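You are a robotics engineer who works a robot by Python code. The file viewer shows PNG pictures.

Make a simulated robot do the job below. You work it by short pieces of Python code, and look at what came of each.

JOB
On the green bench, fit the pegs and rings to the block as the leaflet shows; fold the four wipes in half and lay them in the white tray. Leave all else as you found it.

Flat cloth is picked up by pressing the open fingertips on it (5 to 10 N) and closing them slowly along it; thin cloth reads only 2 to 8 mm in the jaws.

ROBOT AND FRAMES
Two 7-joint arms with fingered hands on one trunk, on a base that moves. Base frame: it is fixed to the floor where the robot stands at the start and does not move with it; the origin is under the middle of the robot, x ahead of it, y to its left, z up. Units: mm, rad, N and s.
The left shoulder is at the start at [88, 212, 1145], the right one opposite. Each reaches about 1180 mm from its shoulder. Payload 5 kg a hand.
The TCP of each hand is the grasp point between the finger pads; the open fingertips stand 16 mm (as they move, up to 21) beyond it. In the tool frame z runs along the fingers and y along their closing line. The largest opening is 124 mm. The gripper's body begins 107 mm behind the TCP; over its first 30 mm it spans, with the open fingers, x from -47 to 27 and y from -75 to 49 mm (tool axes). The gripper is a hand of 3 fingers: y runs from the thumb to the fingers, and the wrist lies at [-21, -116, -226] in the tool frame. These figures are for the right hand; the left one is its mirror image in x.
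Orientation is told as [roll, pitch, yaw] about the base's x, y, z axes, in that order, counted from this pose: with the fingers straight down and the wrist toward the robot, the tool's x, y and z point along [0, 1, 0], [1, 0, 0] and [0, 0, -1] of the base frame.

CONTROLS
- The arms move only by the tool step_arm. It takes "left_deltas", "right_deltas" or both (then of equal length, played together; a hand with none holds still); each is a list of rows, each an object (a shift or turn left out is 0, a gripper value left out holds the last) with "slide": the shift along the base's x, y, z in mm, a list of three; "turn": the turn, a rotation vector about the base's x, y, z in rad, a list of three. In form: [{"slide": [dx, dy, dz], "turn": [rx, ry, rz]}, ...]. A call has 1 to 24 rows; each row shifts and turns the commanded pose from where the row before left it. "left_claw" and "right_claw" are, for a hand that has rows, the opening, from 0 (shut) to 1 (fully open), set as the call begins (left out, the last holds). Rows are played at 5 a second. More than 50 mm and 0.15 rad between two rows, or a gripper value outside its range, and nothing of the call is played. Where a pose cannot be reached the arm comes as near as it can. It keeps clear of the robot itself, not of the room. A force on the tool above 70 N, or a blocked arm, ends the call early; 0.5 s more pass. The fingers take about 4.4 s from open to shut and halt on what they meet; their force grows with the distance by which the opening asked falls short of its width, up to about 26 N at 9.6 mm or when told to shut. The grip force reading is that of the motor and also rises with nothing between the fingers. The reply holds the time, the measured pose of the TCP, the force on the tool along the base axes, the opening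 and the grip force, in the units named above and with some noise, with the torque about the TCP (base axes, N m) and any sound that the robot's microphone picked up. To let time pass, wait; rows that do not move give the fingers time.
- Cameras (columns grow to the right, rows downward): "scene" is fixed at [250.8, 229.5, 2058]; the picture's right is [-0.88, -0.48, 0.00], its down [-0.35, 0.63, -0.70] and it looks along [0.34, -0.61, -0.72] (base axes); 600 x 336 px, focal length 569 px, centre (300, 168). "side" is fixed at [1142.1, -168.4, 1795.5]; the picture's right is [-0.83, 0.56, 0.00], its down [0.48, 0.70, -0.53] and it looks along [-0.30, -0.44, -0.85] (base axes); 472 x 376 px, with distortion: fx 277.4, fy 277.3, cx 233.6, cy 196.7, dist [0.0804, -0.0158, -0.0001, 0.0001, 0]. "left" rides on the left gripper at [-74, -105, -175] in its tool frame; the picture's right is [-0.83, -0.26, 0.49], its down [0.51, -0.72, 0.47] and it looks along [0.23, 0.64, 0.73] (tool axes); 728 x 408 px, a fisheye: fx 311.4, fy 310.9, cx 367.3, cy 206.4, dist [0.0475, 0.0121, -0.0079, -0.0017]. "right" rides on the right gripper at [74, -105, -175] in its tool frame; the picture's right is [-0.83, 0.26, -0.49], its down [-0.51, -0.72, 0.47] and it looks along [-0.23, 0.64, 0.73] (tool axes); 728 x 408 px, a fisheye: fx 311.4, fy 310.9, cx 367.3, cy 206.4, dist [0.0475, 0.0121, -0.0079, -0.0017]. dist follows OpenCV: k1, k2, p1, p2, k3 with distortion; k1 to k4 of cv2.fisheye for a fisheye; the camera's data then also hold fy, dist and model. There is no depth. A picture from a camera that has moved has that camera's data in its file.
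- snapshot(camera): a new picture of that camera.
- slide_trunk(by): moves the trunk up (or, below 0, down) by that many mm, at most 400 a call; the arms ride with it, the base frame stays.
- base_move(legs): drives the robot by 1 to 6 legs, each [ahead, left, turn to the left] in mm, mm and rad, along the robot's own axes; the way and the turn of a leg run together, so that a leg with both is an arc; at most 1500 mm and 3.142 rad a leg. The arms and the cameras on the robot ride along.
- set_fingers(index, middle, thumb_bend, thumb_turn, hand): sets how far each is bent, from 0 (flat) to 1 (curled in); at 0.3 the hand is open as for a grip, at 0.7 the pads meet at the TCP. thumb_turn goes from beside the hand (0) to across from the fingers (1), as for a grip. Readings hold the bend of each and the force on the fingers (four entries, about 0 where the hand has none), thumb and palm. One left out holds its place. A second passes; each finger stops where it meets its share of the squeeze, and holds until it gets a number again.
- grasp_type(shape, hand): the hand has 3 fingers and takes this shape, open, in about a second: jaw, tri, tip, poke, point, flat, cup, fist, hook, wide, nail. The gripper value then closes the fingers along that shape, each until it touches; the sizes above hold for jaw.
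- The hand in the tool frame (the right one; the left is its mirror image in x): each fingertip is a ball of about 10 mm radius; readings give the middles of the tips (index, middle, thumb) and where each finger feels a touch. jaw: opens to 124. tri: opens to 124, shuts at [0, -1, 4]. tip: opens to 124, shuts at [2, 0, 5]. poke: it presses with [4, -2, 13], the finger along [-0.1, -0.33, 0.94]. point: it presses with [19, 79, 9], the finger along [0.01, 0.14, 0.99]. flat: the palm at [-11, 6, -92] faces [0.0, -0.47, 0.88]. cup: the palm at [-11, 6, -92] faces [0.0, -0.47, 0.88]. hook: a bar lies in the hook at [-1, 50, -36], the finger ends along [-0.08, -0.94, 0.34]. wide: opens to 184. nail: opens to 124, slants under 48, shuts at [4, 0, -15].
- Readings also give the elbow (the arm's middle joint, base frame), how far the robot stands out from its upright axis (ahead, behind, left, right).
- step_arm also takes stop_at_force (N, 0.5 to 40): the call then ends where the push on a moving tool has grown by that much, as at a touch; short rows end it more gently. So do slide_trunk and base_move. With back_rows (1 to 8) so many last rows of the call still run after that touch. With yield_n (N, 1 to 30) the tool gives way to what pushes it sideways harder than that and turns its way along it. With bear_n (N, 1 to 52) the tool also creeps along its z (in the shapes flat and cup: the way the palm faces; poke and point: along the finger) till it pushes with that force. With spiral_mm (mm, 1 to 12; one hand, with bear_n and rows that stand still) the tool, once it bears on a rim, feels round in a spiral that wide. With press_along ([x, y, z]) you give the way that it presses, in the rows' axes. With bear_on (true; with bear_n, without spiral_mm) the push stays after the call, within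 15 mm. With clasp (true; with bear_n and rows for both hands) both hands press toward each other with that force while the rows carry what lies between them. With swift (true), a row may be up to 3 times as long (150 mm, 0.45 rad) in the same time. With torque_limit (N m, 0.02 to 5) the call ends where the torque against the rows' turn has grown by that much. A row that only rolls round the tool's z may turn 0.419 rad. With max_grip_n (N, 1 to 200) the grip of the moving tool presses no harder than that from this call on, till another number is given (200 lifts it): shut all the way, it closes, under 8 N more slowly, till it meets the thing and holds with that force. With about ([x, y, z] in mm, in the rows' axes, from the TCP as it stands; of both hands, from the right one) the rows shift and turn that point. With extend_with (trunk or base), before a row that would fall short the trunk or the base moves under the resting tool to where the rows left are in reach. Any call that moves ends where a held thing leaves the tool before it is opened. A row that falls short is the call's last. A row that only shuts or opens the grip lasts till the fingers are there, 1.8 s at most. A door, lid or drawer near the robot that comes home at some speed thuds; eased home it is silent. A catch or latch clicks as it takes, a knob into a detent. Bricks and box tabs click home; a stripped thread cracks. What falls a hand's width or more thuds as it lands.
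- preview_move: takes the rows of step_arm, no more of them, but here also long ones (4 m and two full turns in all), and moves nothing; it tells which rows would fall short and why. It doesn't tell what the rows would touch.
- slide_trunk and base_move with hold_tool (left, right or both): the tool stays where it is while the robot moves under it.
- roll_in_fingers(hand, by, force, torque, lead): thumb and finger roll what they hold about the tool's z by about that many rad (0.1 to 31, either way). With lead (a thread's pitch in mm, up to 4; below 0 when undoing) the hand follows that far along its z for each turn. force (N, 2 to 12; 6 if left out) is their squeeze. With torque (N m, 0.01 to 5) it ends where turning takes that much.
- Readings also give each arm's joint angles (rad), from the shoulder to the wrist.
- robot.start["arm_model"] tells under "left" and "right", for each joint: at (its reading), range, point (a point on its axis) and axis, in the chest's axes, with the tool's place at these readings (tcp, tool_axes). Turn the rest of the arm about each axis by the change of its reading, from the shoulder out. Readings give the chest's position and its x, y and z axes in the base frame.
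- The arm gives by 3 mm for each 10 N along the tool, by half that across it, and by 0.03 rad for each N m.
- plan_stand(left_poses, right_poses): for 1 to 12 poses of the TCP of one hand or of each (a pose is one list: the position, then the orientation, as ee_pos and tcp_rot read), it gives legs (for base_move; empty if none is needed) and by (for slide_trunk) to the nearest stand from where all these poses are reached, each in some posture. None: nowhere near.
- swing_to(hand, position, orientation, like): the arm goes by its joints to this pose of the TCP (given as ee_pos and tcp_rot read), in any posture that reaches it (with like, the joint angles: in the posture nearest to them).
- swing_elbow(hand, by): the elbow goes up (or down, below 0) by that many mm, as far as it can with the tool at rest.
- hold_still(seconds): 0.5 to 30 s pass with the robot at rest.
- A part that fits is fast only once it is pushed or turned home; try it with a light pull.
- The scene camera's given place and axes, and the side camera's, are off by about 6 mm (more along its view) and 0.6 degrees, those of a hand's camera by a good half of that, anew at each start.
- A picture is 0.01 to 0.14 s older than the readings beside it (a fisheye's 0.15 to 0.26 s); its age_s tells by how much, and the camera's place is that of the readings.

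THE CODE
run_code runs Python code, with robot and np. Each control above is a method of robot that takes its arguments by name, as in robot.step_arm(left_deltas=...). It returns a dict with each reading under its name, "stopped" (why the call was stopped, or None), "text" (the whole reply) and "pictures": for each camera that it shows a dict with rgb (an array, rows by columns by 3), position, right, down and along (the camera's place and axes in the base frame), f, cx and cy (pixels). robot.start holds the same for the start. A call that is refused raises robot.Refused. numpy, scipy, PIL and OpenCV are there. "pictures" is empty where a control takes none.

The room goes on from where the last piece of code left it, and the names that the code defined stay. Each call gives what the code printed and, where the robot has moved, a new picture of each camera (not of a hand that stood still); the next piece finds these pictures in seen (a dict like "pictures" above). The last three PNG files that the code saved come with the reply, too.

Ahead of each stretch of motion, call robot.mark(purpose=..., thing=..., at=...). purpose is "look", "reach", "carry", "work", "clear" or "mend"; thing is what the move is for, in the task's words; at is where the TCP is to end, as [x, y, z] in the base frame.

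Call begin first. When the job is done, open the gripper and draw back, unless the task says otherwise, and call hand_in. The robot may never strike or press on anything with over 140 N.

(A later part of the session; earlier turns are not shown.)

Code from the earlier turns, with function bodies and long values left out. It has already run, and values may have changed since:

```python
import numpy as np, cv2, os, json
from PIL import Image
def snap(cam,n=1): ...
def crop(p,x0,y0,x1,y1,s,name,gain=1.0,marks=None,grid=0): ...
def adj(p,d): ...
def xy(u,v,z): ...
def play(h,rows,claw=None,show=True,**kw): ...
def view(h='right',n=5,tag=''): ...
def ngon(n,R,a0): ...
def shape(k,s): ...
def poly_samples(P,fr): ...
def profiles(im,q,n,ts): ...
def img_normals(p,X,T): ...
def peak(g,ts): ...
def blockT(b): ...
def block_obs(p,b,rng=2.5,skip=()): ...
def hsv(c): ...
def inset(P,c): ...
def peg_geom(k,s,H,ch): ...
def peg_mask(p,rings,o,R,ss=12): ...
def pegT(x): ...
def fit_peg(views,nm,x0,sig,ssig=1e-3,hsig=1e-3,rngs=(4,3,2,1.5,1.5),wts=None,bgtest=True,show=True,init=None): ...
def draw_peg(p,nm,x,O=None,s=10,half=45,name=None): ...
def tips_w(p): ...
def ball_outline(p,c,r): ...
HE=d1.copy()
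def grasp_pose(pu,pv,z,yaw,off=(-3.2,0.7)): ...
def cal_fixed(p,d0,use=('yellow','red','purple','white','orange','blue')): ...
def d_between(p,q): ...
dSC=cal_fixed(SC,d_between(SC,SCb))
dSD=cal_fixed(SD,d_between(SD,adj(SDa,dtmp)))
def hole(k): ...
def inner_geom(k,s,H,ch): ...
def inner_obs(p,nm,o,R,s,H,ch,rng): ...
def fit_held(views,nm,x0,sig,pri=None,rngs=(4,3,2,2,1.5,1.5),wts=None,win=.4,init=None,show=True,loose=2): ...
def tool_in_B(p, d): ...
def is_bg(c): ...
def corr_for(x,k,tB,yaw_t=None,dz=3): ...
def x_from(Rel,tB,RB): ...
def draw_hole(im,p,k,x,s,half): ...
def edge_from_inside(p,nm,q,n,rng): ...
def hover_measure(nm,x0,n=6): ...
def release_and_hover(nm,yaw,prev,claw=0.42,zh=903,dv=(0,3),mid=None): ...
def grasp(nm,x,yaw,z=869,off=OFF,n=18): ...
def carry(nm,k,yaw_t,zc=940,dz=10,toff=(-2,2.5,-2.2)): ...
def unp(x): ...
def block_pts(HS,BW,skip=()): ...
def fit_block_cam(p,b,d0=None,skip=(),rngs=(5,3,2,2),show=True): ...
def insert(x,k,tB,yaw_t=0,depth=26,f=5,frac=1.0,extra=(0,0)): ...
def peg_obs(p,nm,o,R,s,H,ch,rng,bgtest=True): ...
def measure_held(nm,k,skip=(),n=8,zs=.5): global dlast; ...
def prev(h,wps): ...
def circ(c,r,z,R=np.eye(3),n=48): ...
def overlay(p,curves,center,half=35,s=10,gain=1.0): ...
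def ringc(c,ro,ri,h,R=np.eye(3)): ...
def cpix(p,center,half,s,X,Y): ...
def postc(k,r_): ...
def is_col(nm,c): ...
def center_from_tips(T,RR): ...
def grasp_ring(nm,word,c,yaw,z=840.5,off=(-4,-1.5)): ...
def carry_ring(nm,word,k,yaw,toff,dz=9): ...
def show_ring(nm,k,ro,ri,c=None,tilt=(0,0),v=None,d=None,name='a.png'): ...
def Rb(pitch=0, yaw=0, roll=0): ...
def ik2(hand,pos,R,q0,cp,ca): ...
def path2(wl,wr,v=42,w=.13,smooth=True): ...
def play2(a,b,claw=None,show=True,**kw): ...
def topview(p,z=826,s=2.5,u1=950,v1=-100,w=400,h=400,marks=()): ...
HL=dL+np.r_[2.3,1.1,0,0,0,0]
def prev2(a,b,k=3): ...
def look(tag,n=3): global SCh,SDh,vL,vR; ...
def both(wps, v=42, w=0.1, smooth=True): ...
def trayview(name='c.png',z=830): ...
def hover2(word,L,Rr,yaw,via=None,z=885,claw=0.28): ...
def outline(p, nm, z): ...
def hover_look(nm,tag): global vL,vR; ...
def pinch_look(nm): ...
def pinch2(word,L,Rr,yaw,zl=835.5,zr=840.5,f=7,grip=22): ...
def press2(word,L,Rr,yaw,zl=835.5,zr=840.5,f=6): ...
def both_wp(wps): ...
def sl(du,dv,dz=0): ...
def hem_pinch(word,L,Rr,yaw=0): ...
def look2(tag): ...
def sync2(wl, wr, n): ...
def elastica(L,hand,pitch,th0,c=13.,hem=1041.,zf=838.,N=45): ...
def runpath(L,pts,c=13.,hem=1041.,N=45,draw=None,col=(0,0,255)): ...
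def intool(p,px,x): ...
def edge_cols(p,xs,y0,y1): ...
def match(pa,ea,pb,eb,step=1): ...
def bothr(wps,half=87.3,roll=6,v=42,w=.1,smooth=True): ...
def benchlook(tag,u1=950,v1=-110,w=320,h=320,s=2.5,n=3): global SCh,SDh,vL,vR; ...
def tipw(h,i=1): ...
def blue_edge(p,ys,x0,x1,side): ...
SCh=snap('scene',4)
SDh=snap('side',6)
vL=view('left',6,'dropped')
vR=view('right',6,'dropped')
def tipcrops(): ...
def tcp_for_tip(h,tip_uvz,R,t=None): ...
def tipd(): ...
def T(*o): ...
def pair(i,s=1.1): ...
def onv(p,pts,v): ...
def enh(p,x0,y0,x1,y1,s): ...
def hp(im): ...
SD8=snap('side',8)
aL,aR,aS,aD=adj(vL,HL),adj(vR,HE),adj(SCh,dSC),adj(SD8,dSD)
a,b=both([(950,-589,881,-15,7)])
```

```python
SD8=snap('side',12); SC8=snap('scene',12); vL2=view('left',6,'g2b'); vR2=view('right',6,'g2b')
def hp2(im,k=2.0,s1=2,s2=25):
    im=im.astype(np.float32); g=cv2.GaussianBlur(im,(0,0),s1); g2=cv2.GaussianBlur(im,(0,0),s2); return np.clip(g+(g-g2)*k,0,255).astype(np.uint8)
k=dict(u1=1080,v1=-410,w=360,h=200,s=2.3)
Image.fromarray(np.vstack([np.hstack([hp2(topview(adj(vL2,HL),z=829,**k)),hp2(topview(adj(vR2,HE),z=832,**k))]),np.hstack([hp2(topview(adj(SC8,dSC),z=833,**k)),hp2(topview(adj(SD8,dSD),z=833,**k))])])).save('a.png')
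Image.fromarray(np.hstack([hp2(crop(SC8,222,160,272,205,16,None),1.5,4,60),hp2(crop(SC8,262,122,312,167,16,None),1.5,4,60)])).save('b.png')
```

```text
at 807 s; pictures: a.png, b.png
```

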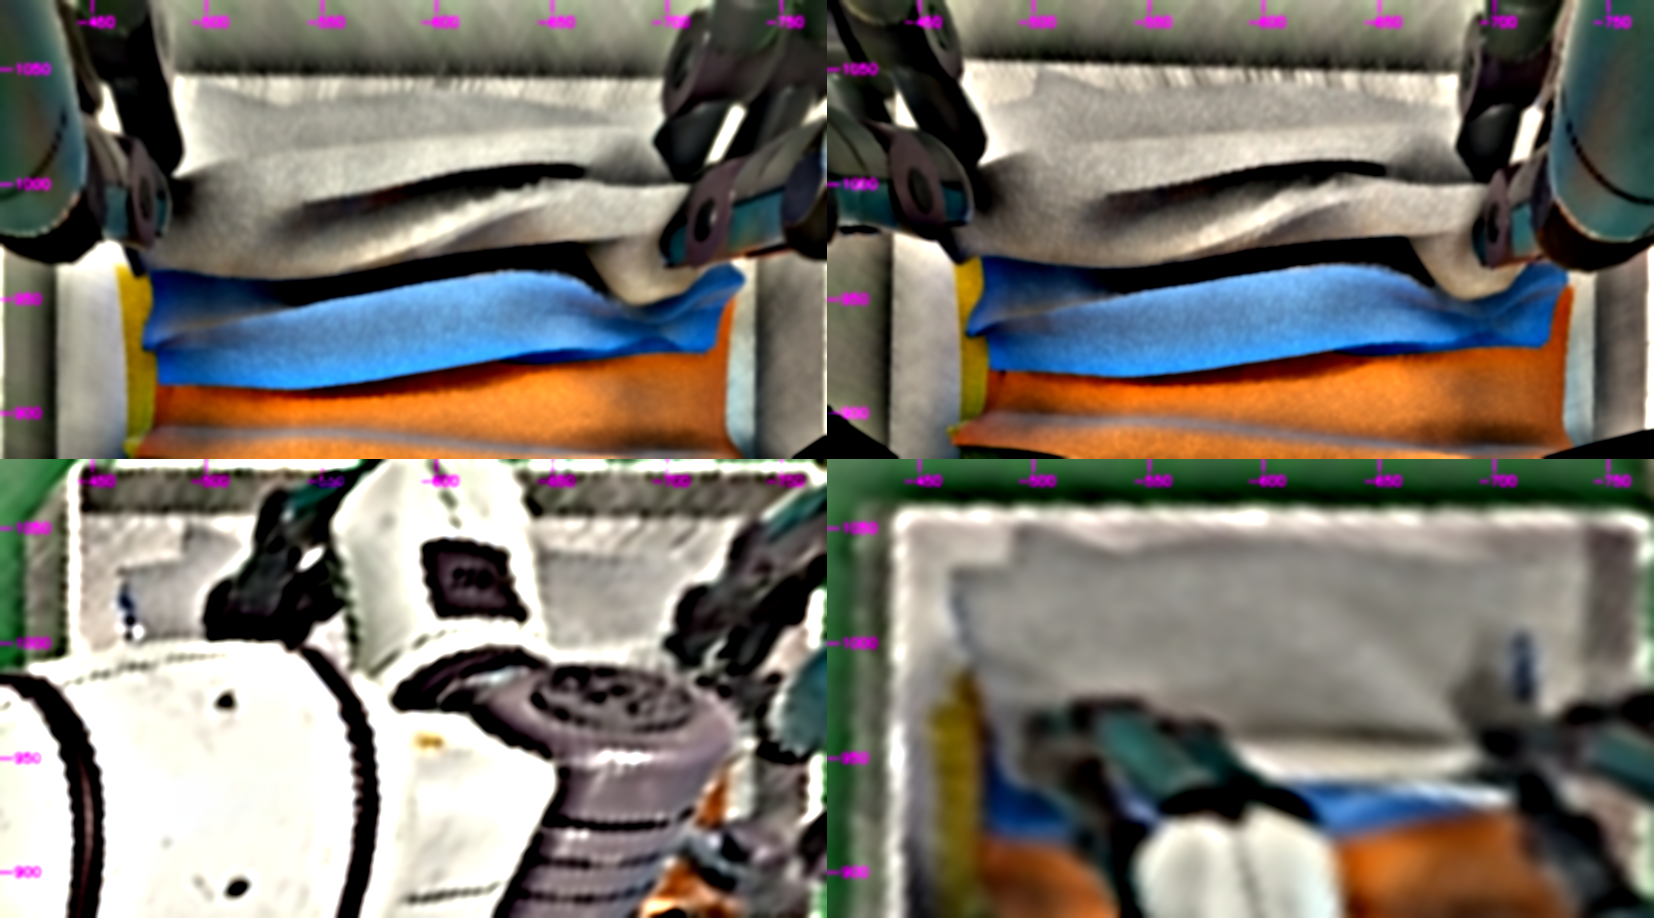

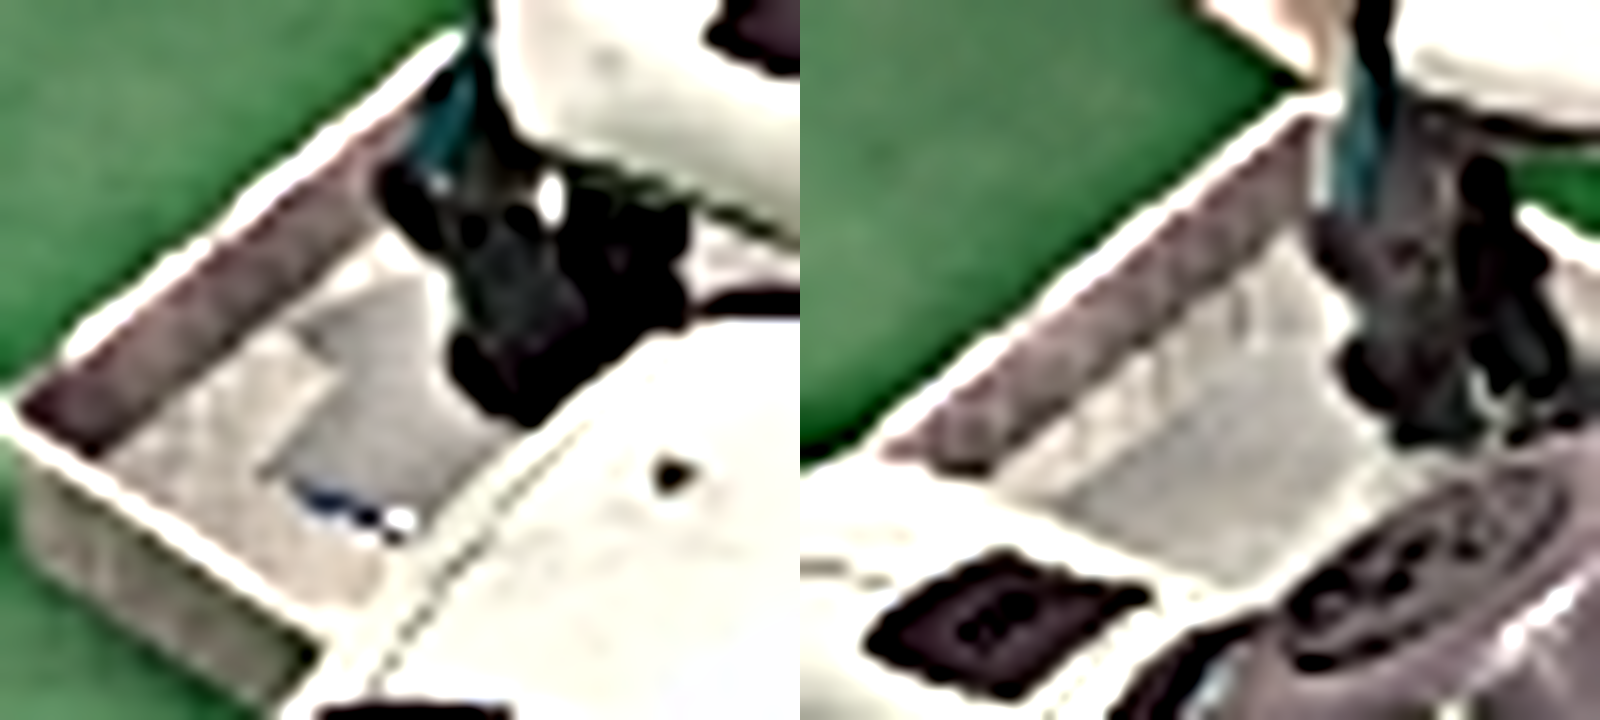

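```python
robot.mark(purpose='carry',thing='grey wipe',at=list(xy(945,-686,864)))
a,b=both([(945,-589,871,-12,4),(940,-589,862,-10,4)],smooth=False)
r=play2(a,b)
robot.mark(purpose='clear',thing='grey wipe',at=list(xy(945,-686,930)))
zz=[0,0,0,0,2,6,10,14,14,12,6]
r=play2([dict(slide=[0,0,z]) for z in zz],[dict(slide=[0,0,z]) for z in zz],claw=0.2)
tipd()
look2('grey released')
```

```text
t 808.8 stopped None
  left uvz [ 935.5 -490.9  860.3] rpy [ -0.1 -10.1  -0.1] F [0.4, -0.5, 1.8] w 7.2 g 22.1 elb [ 671.  -41. 1086.]
  right uvz [ 946.2 -686.3  863.5] rpy [ 0.4 -9.8  0.2] F [0.7, 0.6, -0.2] w 0.0 g 22.8 elb [ 410. -929. 1086.]
t 812.4 stopped None
  left uvz [ 935.3 -491.3  924.4] rpy [ -0.1 -10.1  -0.1] F [-0.3, -0.3, 1.5] w 25.2 g 0.0 elb [ 674.  -39. 1119.]
  right uvz [ 945.  -686.4  928.8] rpy [ 0.4 -9.8  0.3] F [0.3, 0.0, -0.4] w 24.6 g 0.0 elb [ 410. -932. 1107.]
left [[-9.0, 22.1, 5.5], [15.7, 21.6, 4.3], [0.1, -24.0, 2.6]] 47.1 48.2
right [[8.7, 22.4, 5.2], [-16.0, 21.9, 4.5], [-0.8, -23.3, 3.5]] 46.7 47.7
at 812 s; pictures: scene, right, left, side, b.png, a.png, c.png
```

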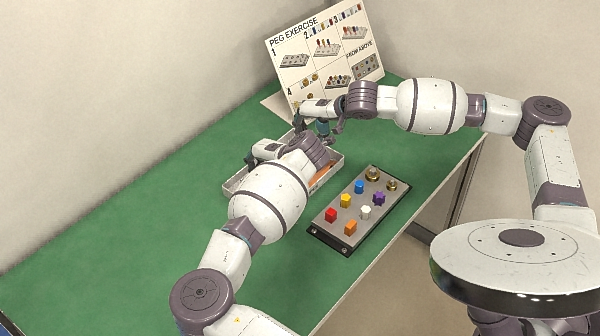

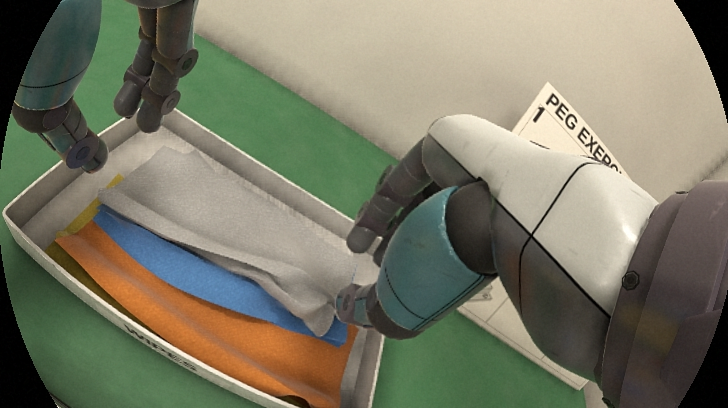

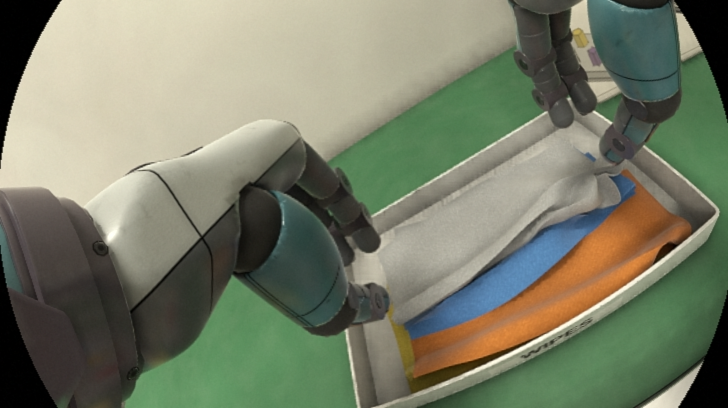

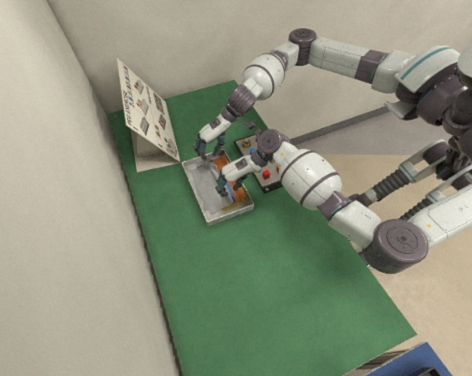

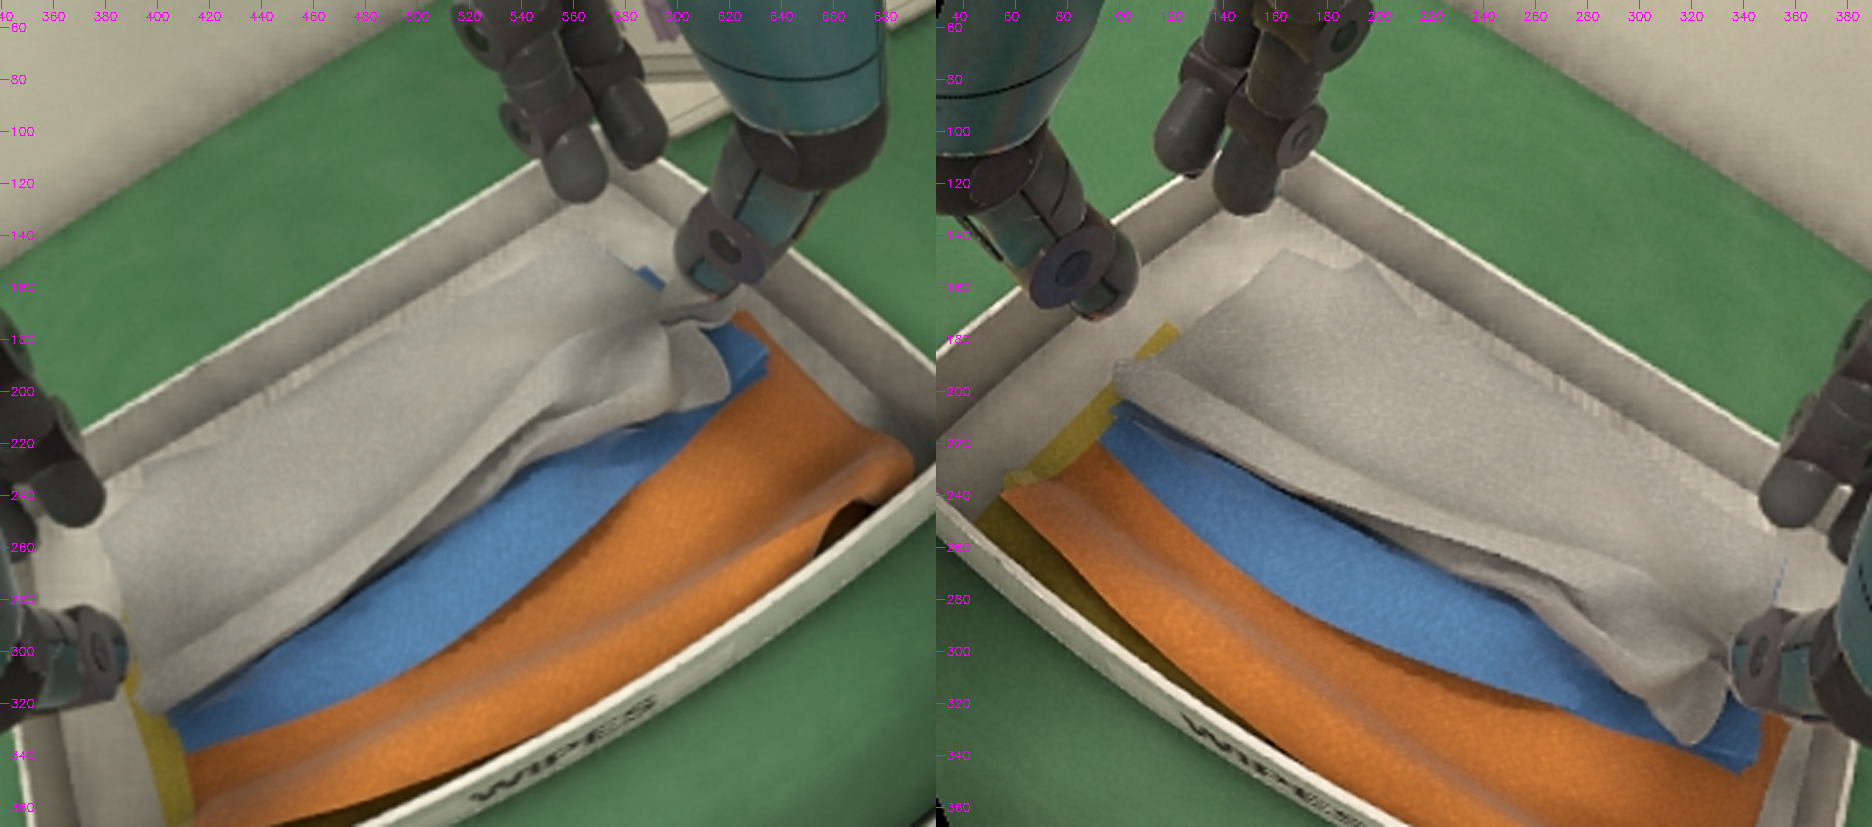

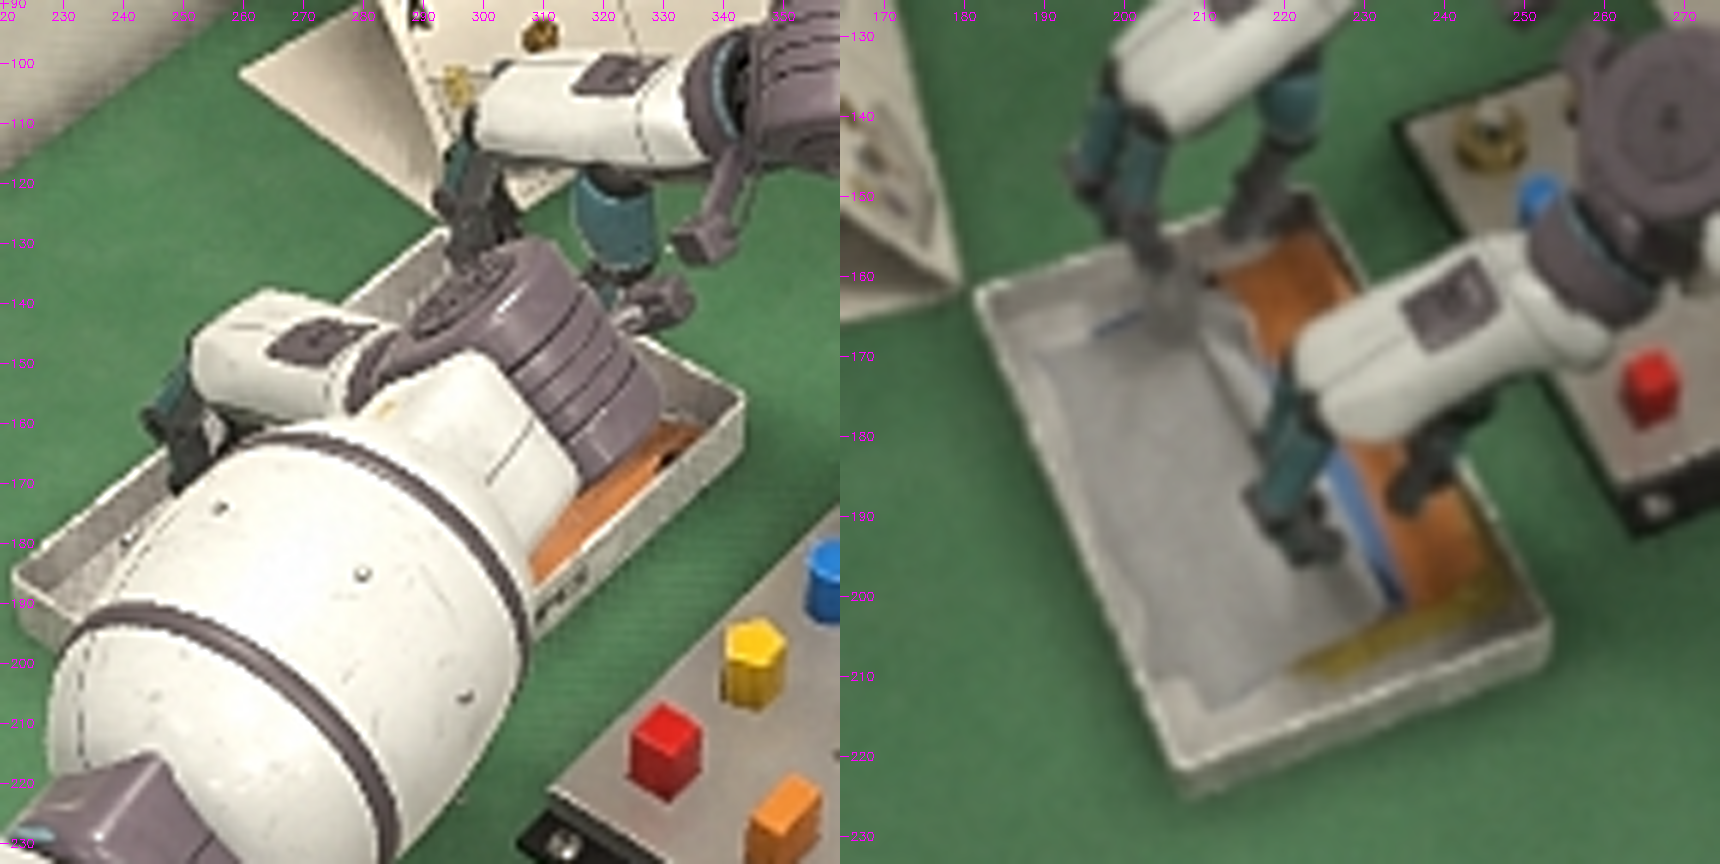

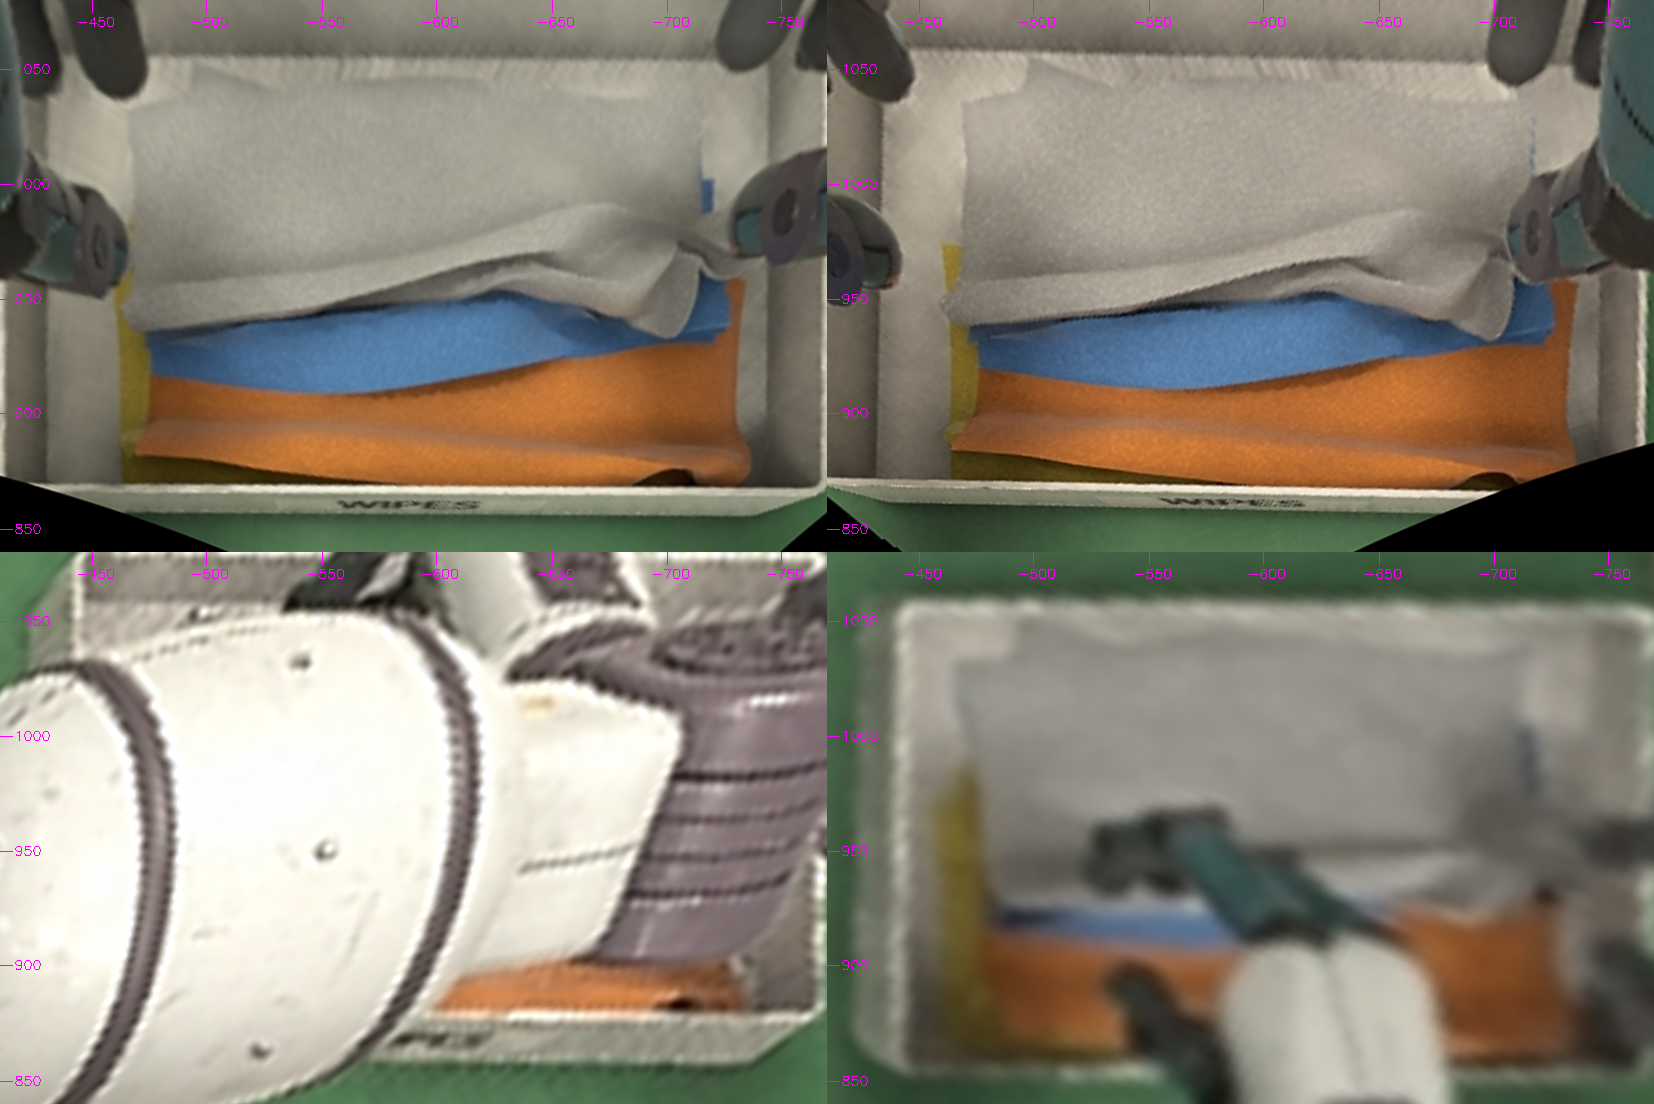

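```python
vL2=view('left',12,'grey rel'); vR2=view('right',12,'grey rel')
Image.fromarray(np.vstack([np.hstack([enh(vL2,360,215,470,345,7),enh(vR2,85,125,205,255,7)]),np.hstack([enh(vL2,535,120,645,230,7),enh(vR2,255,235,375,345,7)])])).save('a.png')
im=topview(adj(vR2,HE),z=834,u1=1070,v1=-440,w=320,h=180,s=4.5); im2=topview(adj(vL2,HL),z=830,u1=1070,v1=-440,w=320,h=180,s=4.5)
Image.fromarray(np.vstack([hp2(im2,2,2,30),hp2(im,2,2,30)])).save('b.png')
```

```text
at 812 s; pictures: a.png, b.png
```

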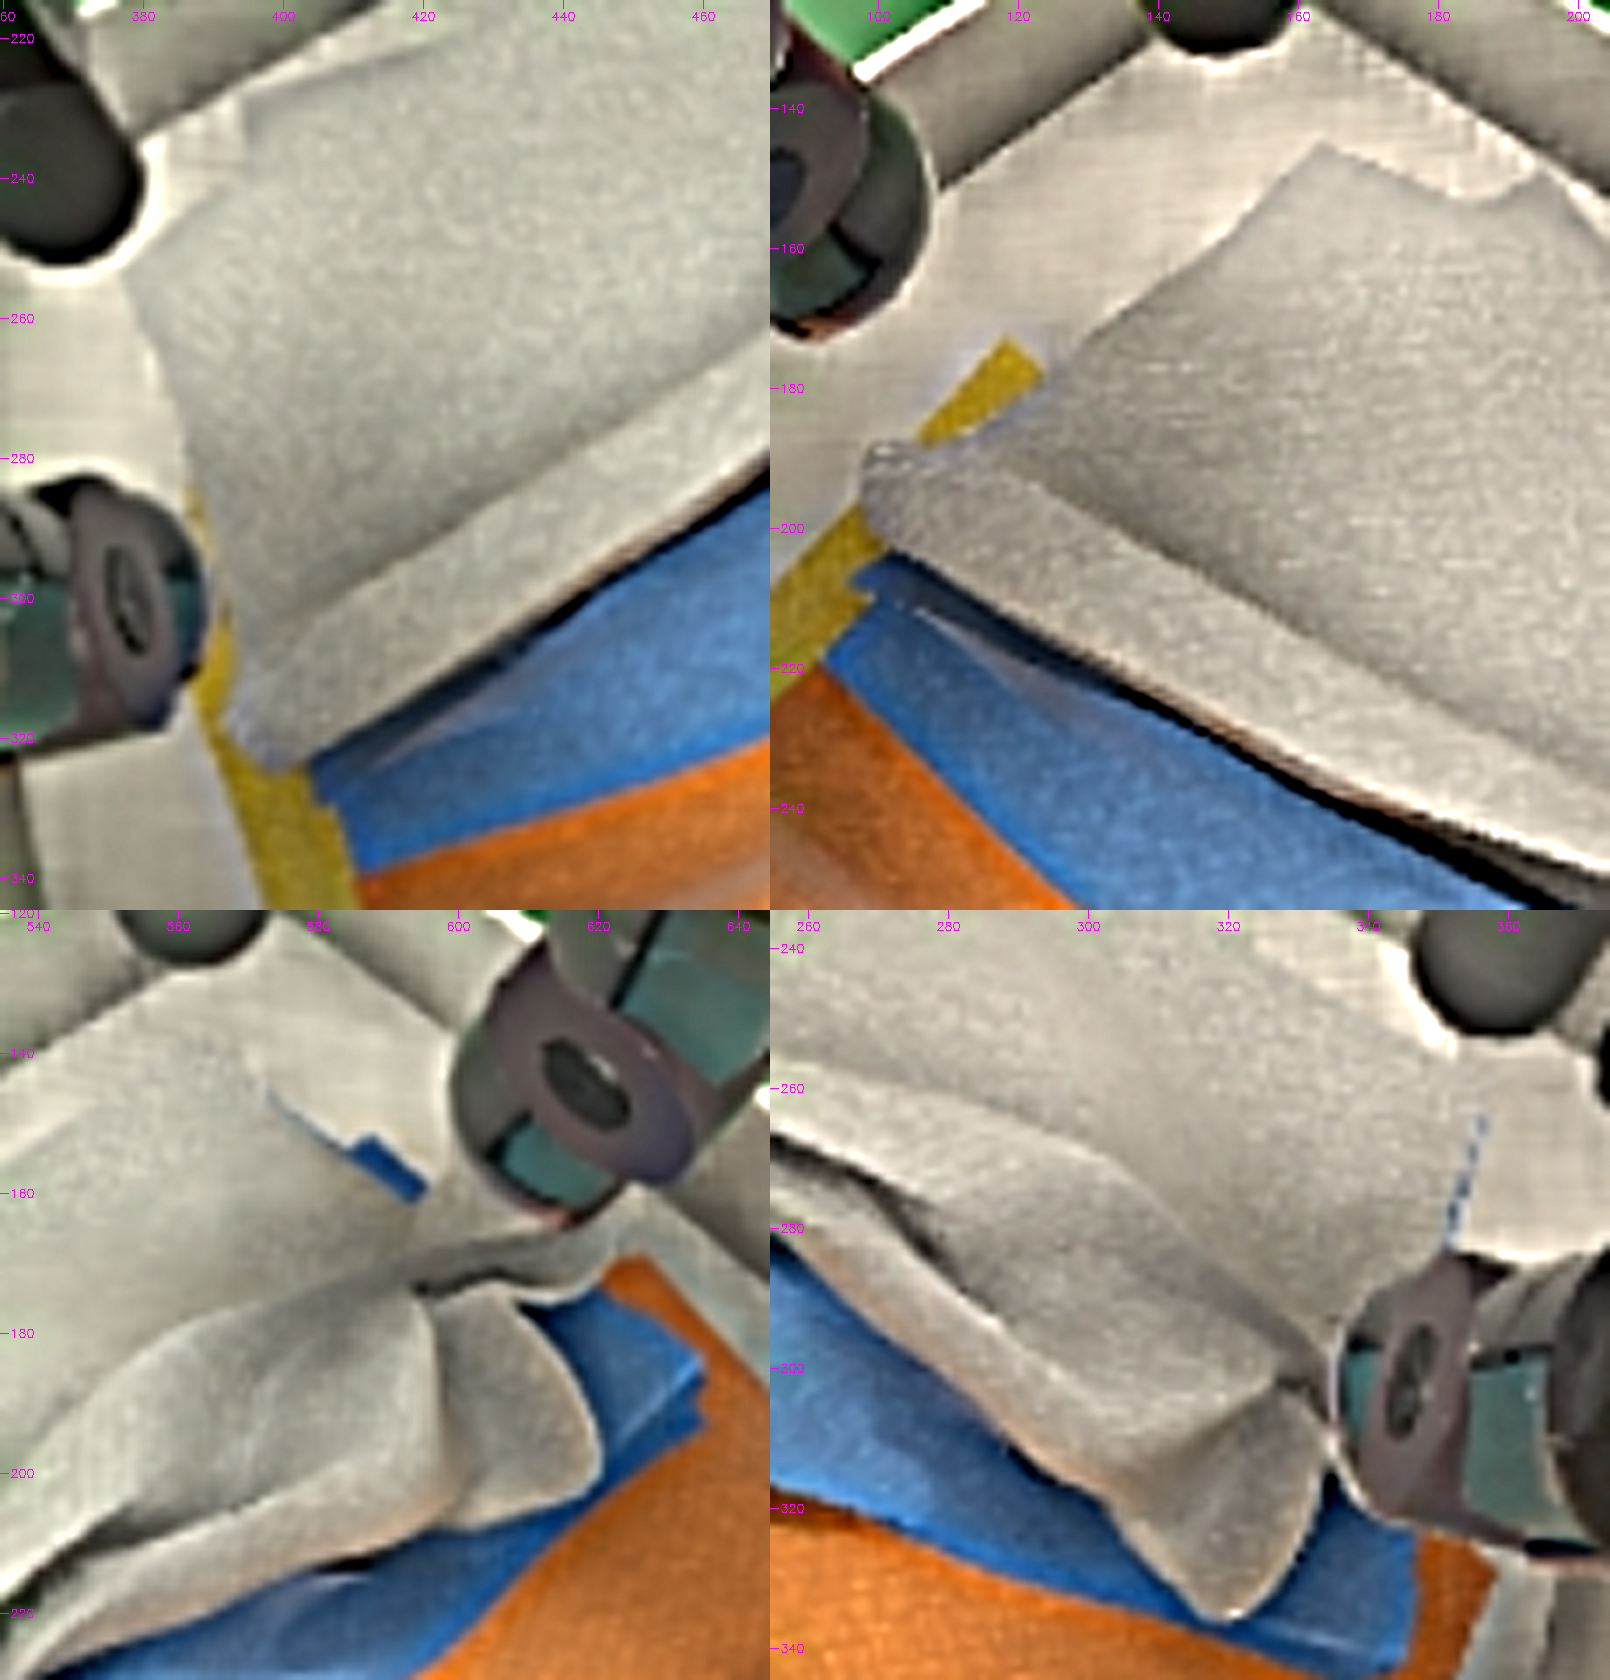

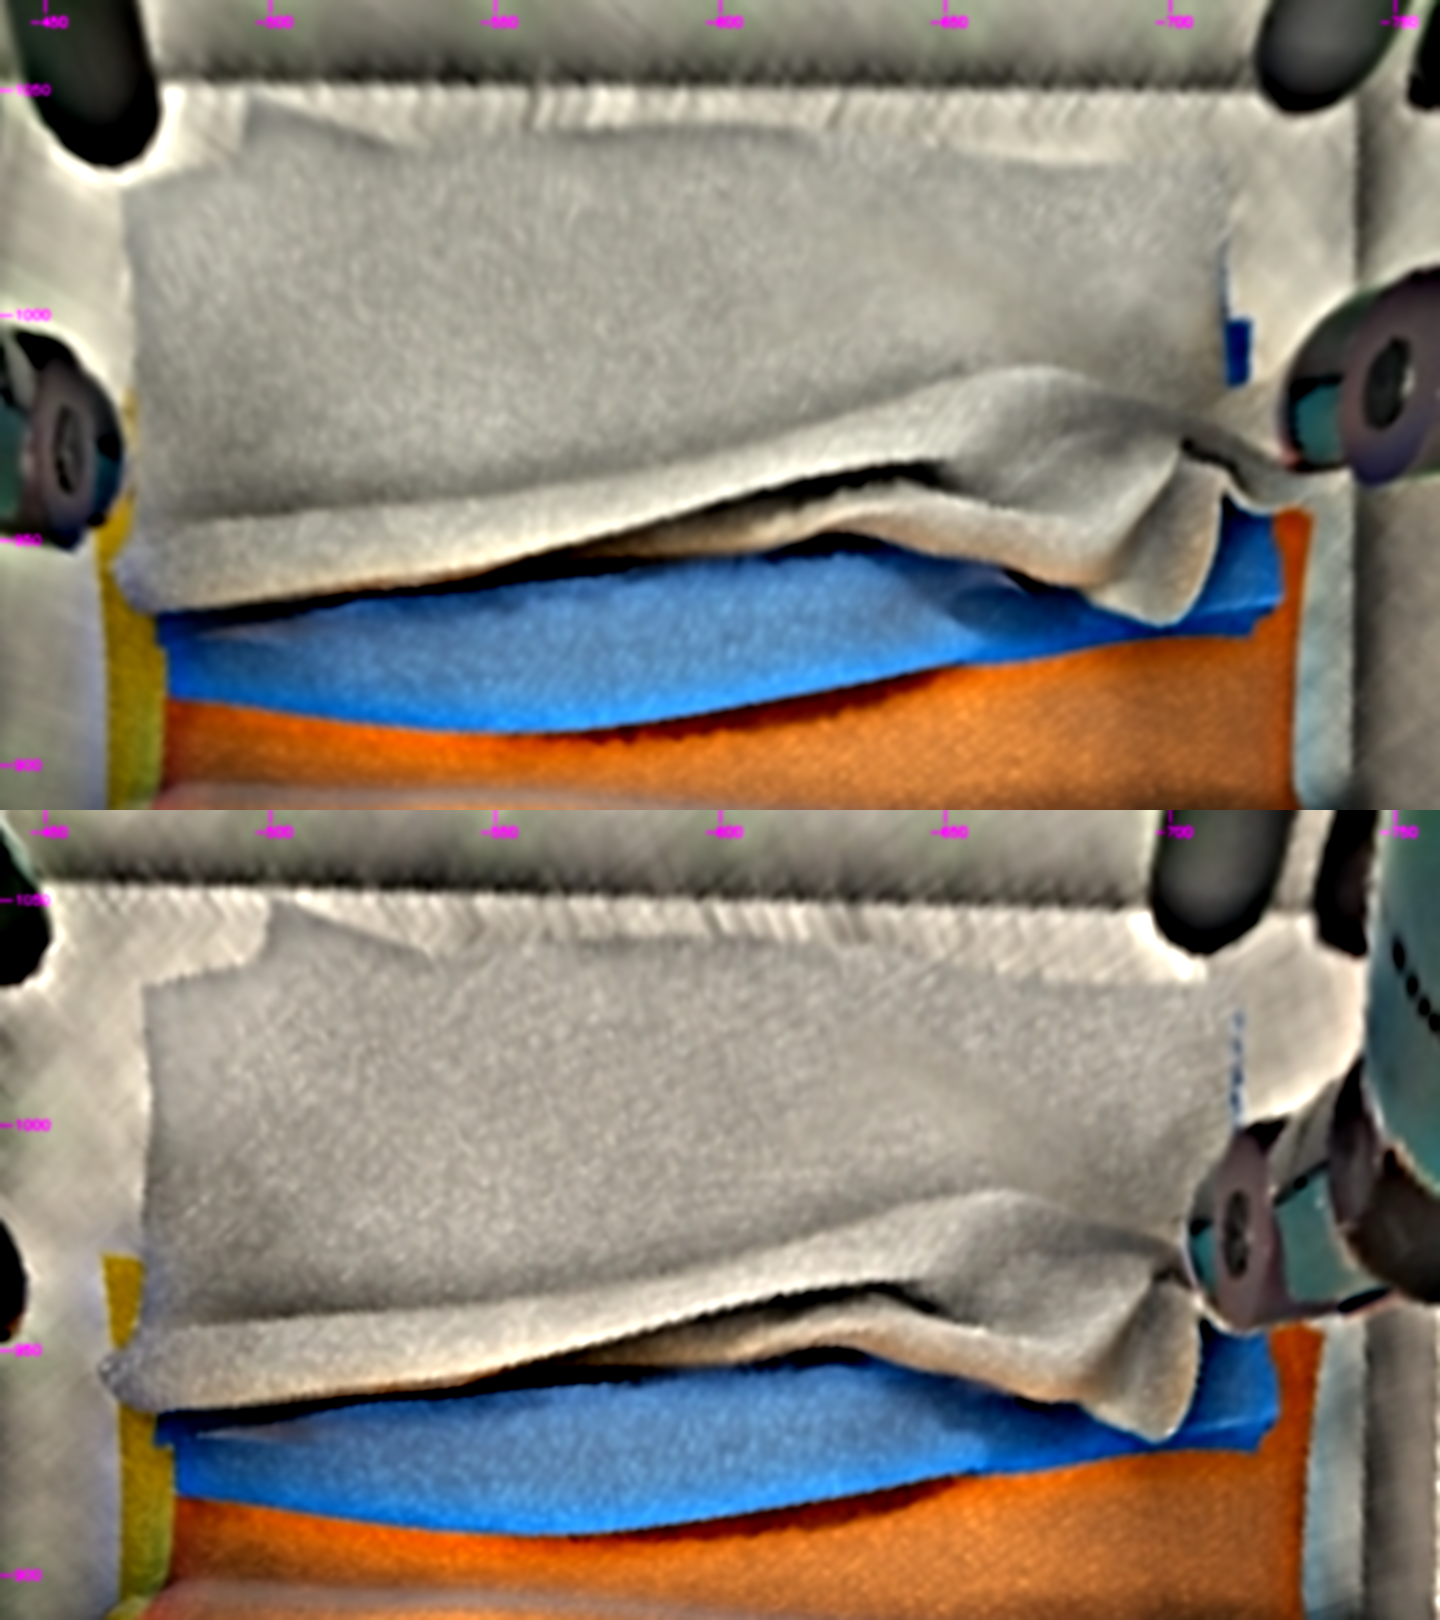

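```python
vLa,vRa=vL2,vR2
robot.mark(purpose='mend',thing='grey wipe',at=list(xy(955,-676,900)))
wl=[(xy(925,-400,950),Rb(-5)),(xy(915,-350,955),Rb(0))]
wr=[(xy(952,-680,915),Rb(-4)),(xy(955,-676,902),Rb(0))]
a,b=sync2(wl,wr,[3,2]); prev2(a,b)
r=play2(a,b)
look2('over grey ridge')
SD8=snap('side',10); SC8=snap('scene',10)
Image.fromarray(np.hstack([hp2(crop(SC8,265,120,340,190,11,None,grid=10),1,3,50),hp2(crop(SD8,180,145,250,215,11,None,grid=10),1,3,50)])).save('a.png')
Image.fromarray(np.hstack([enh(vL,540,90,700,230,6),enh(vR,260,200,400,340,6)])).save('b.png')
```

```text
7 every row is in reach
left fingertips at the last pose, as now bent (base frame): [[851.0, -531.0, 949.0], [856.0, -508.0, 950.0], [808.0, -514.0, 952.0]]
right fingertips at the last pose, as now bent (base frame): [[832.0, -841.0, 896.0], [827.0, -866.0, 896.0], [786.0, -841.0, 897.0]]
t 814.4 stopped None
  left uvz [ 914.7 -349.9  954.7] rpy [-0.1  0.  -0.2] F [0.0, -0.5, 1.6] w 25.2 g 0.0 elb [ 647.   85. 1134.]
  right uvz [ 955.7 -675.8  901.2] rpy [-0.2 -0.1  0.1] F [0.0, 0.2, -0.1] w 24.6 g 0.1 elb [ 451. -908. 1103.]
at 814 s; pictures: scene, right, left, side, c.png, a.png, b.png
```

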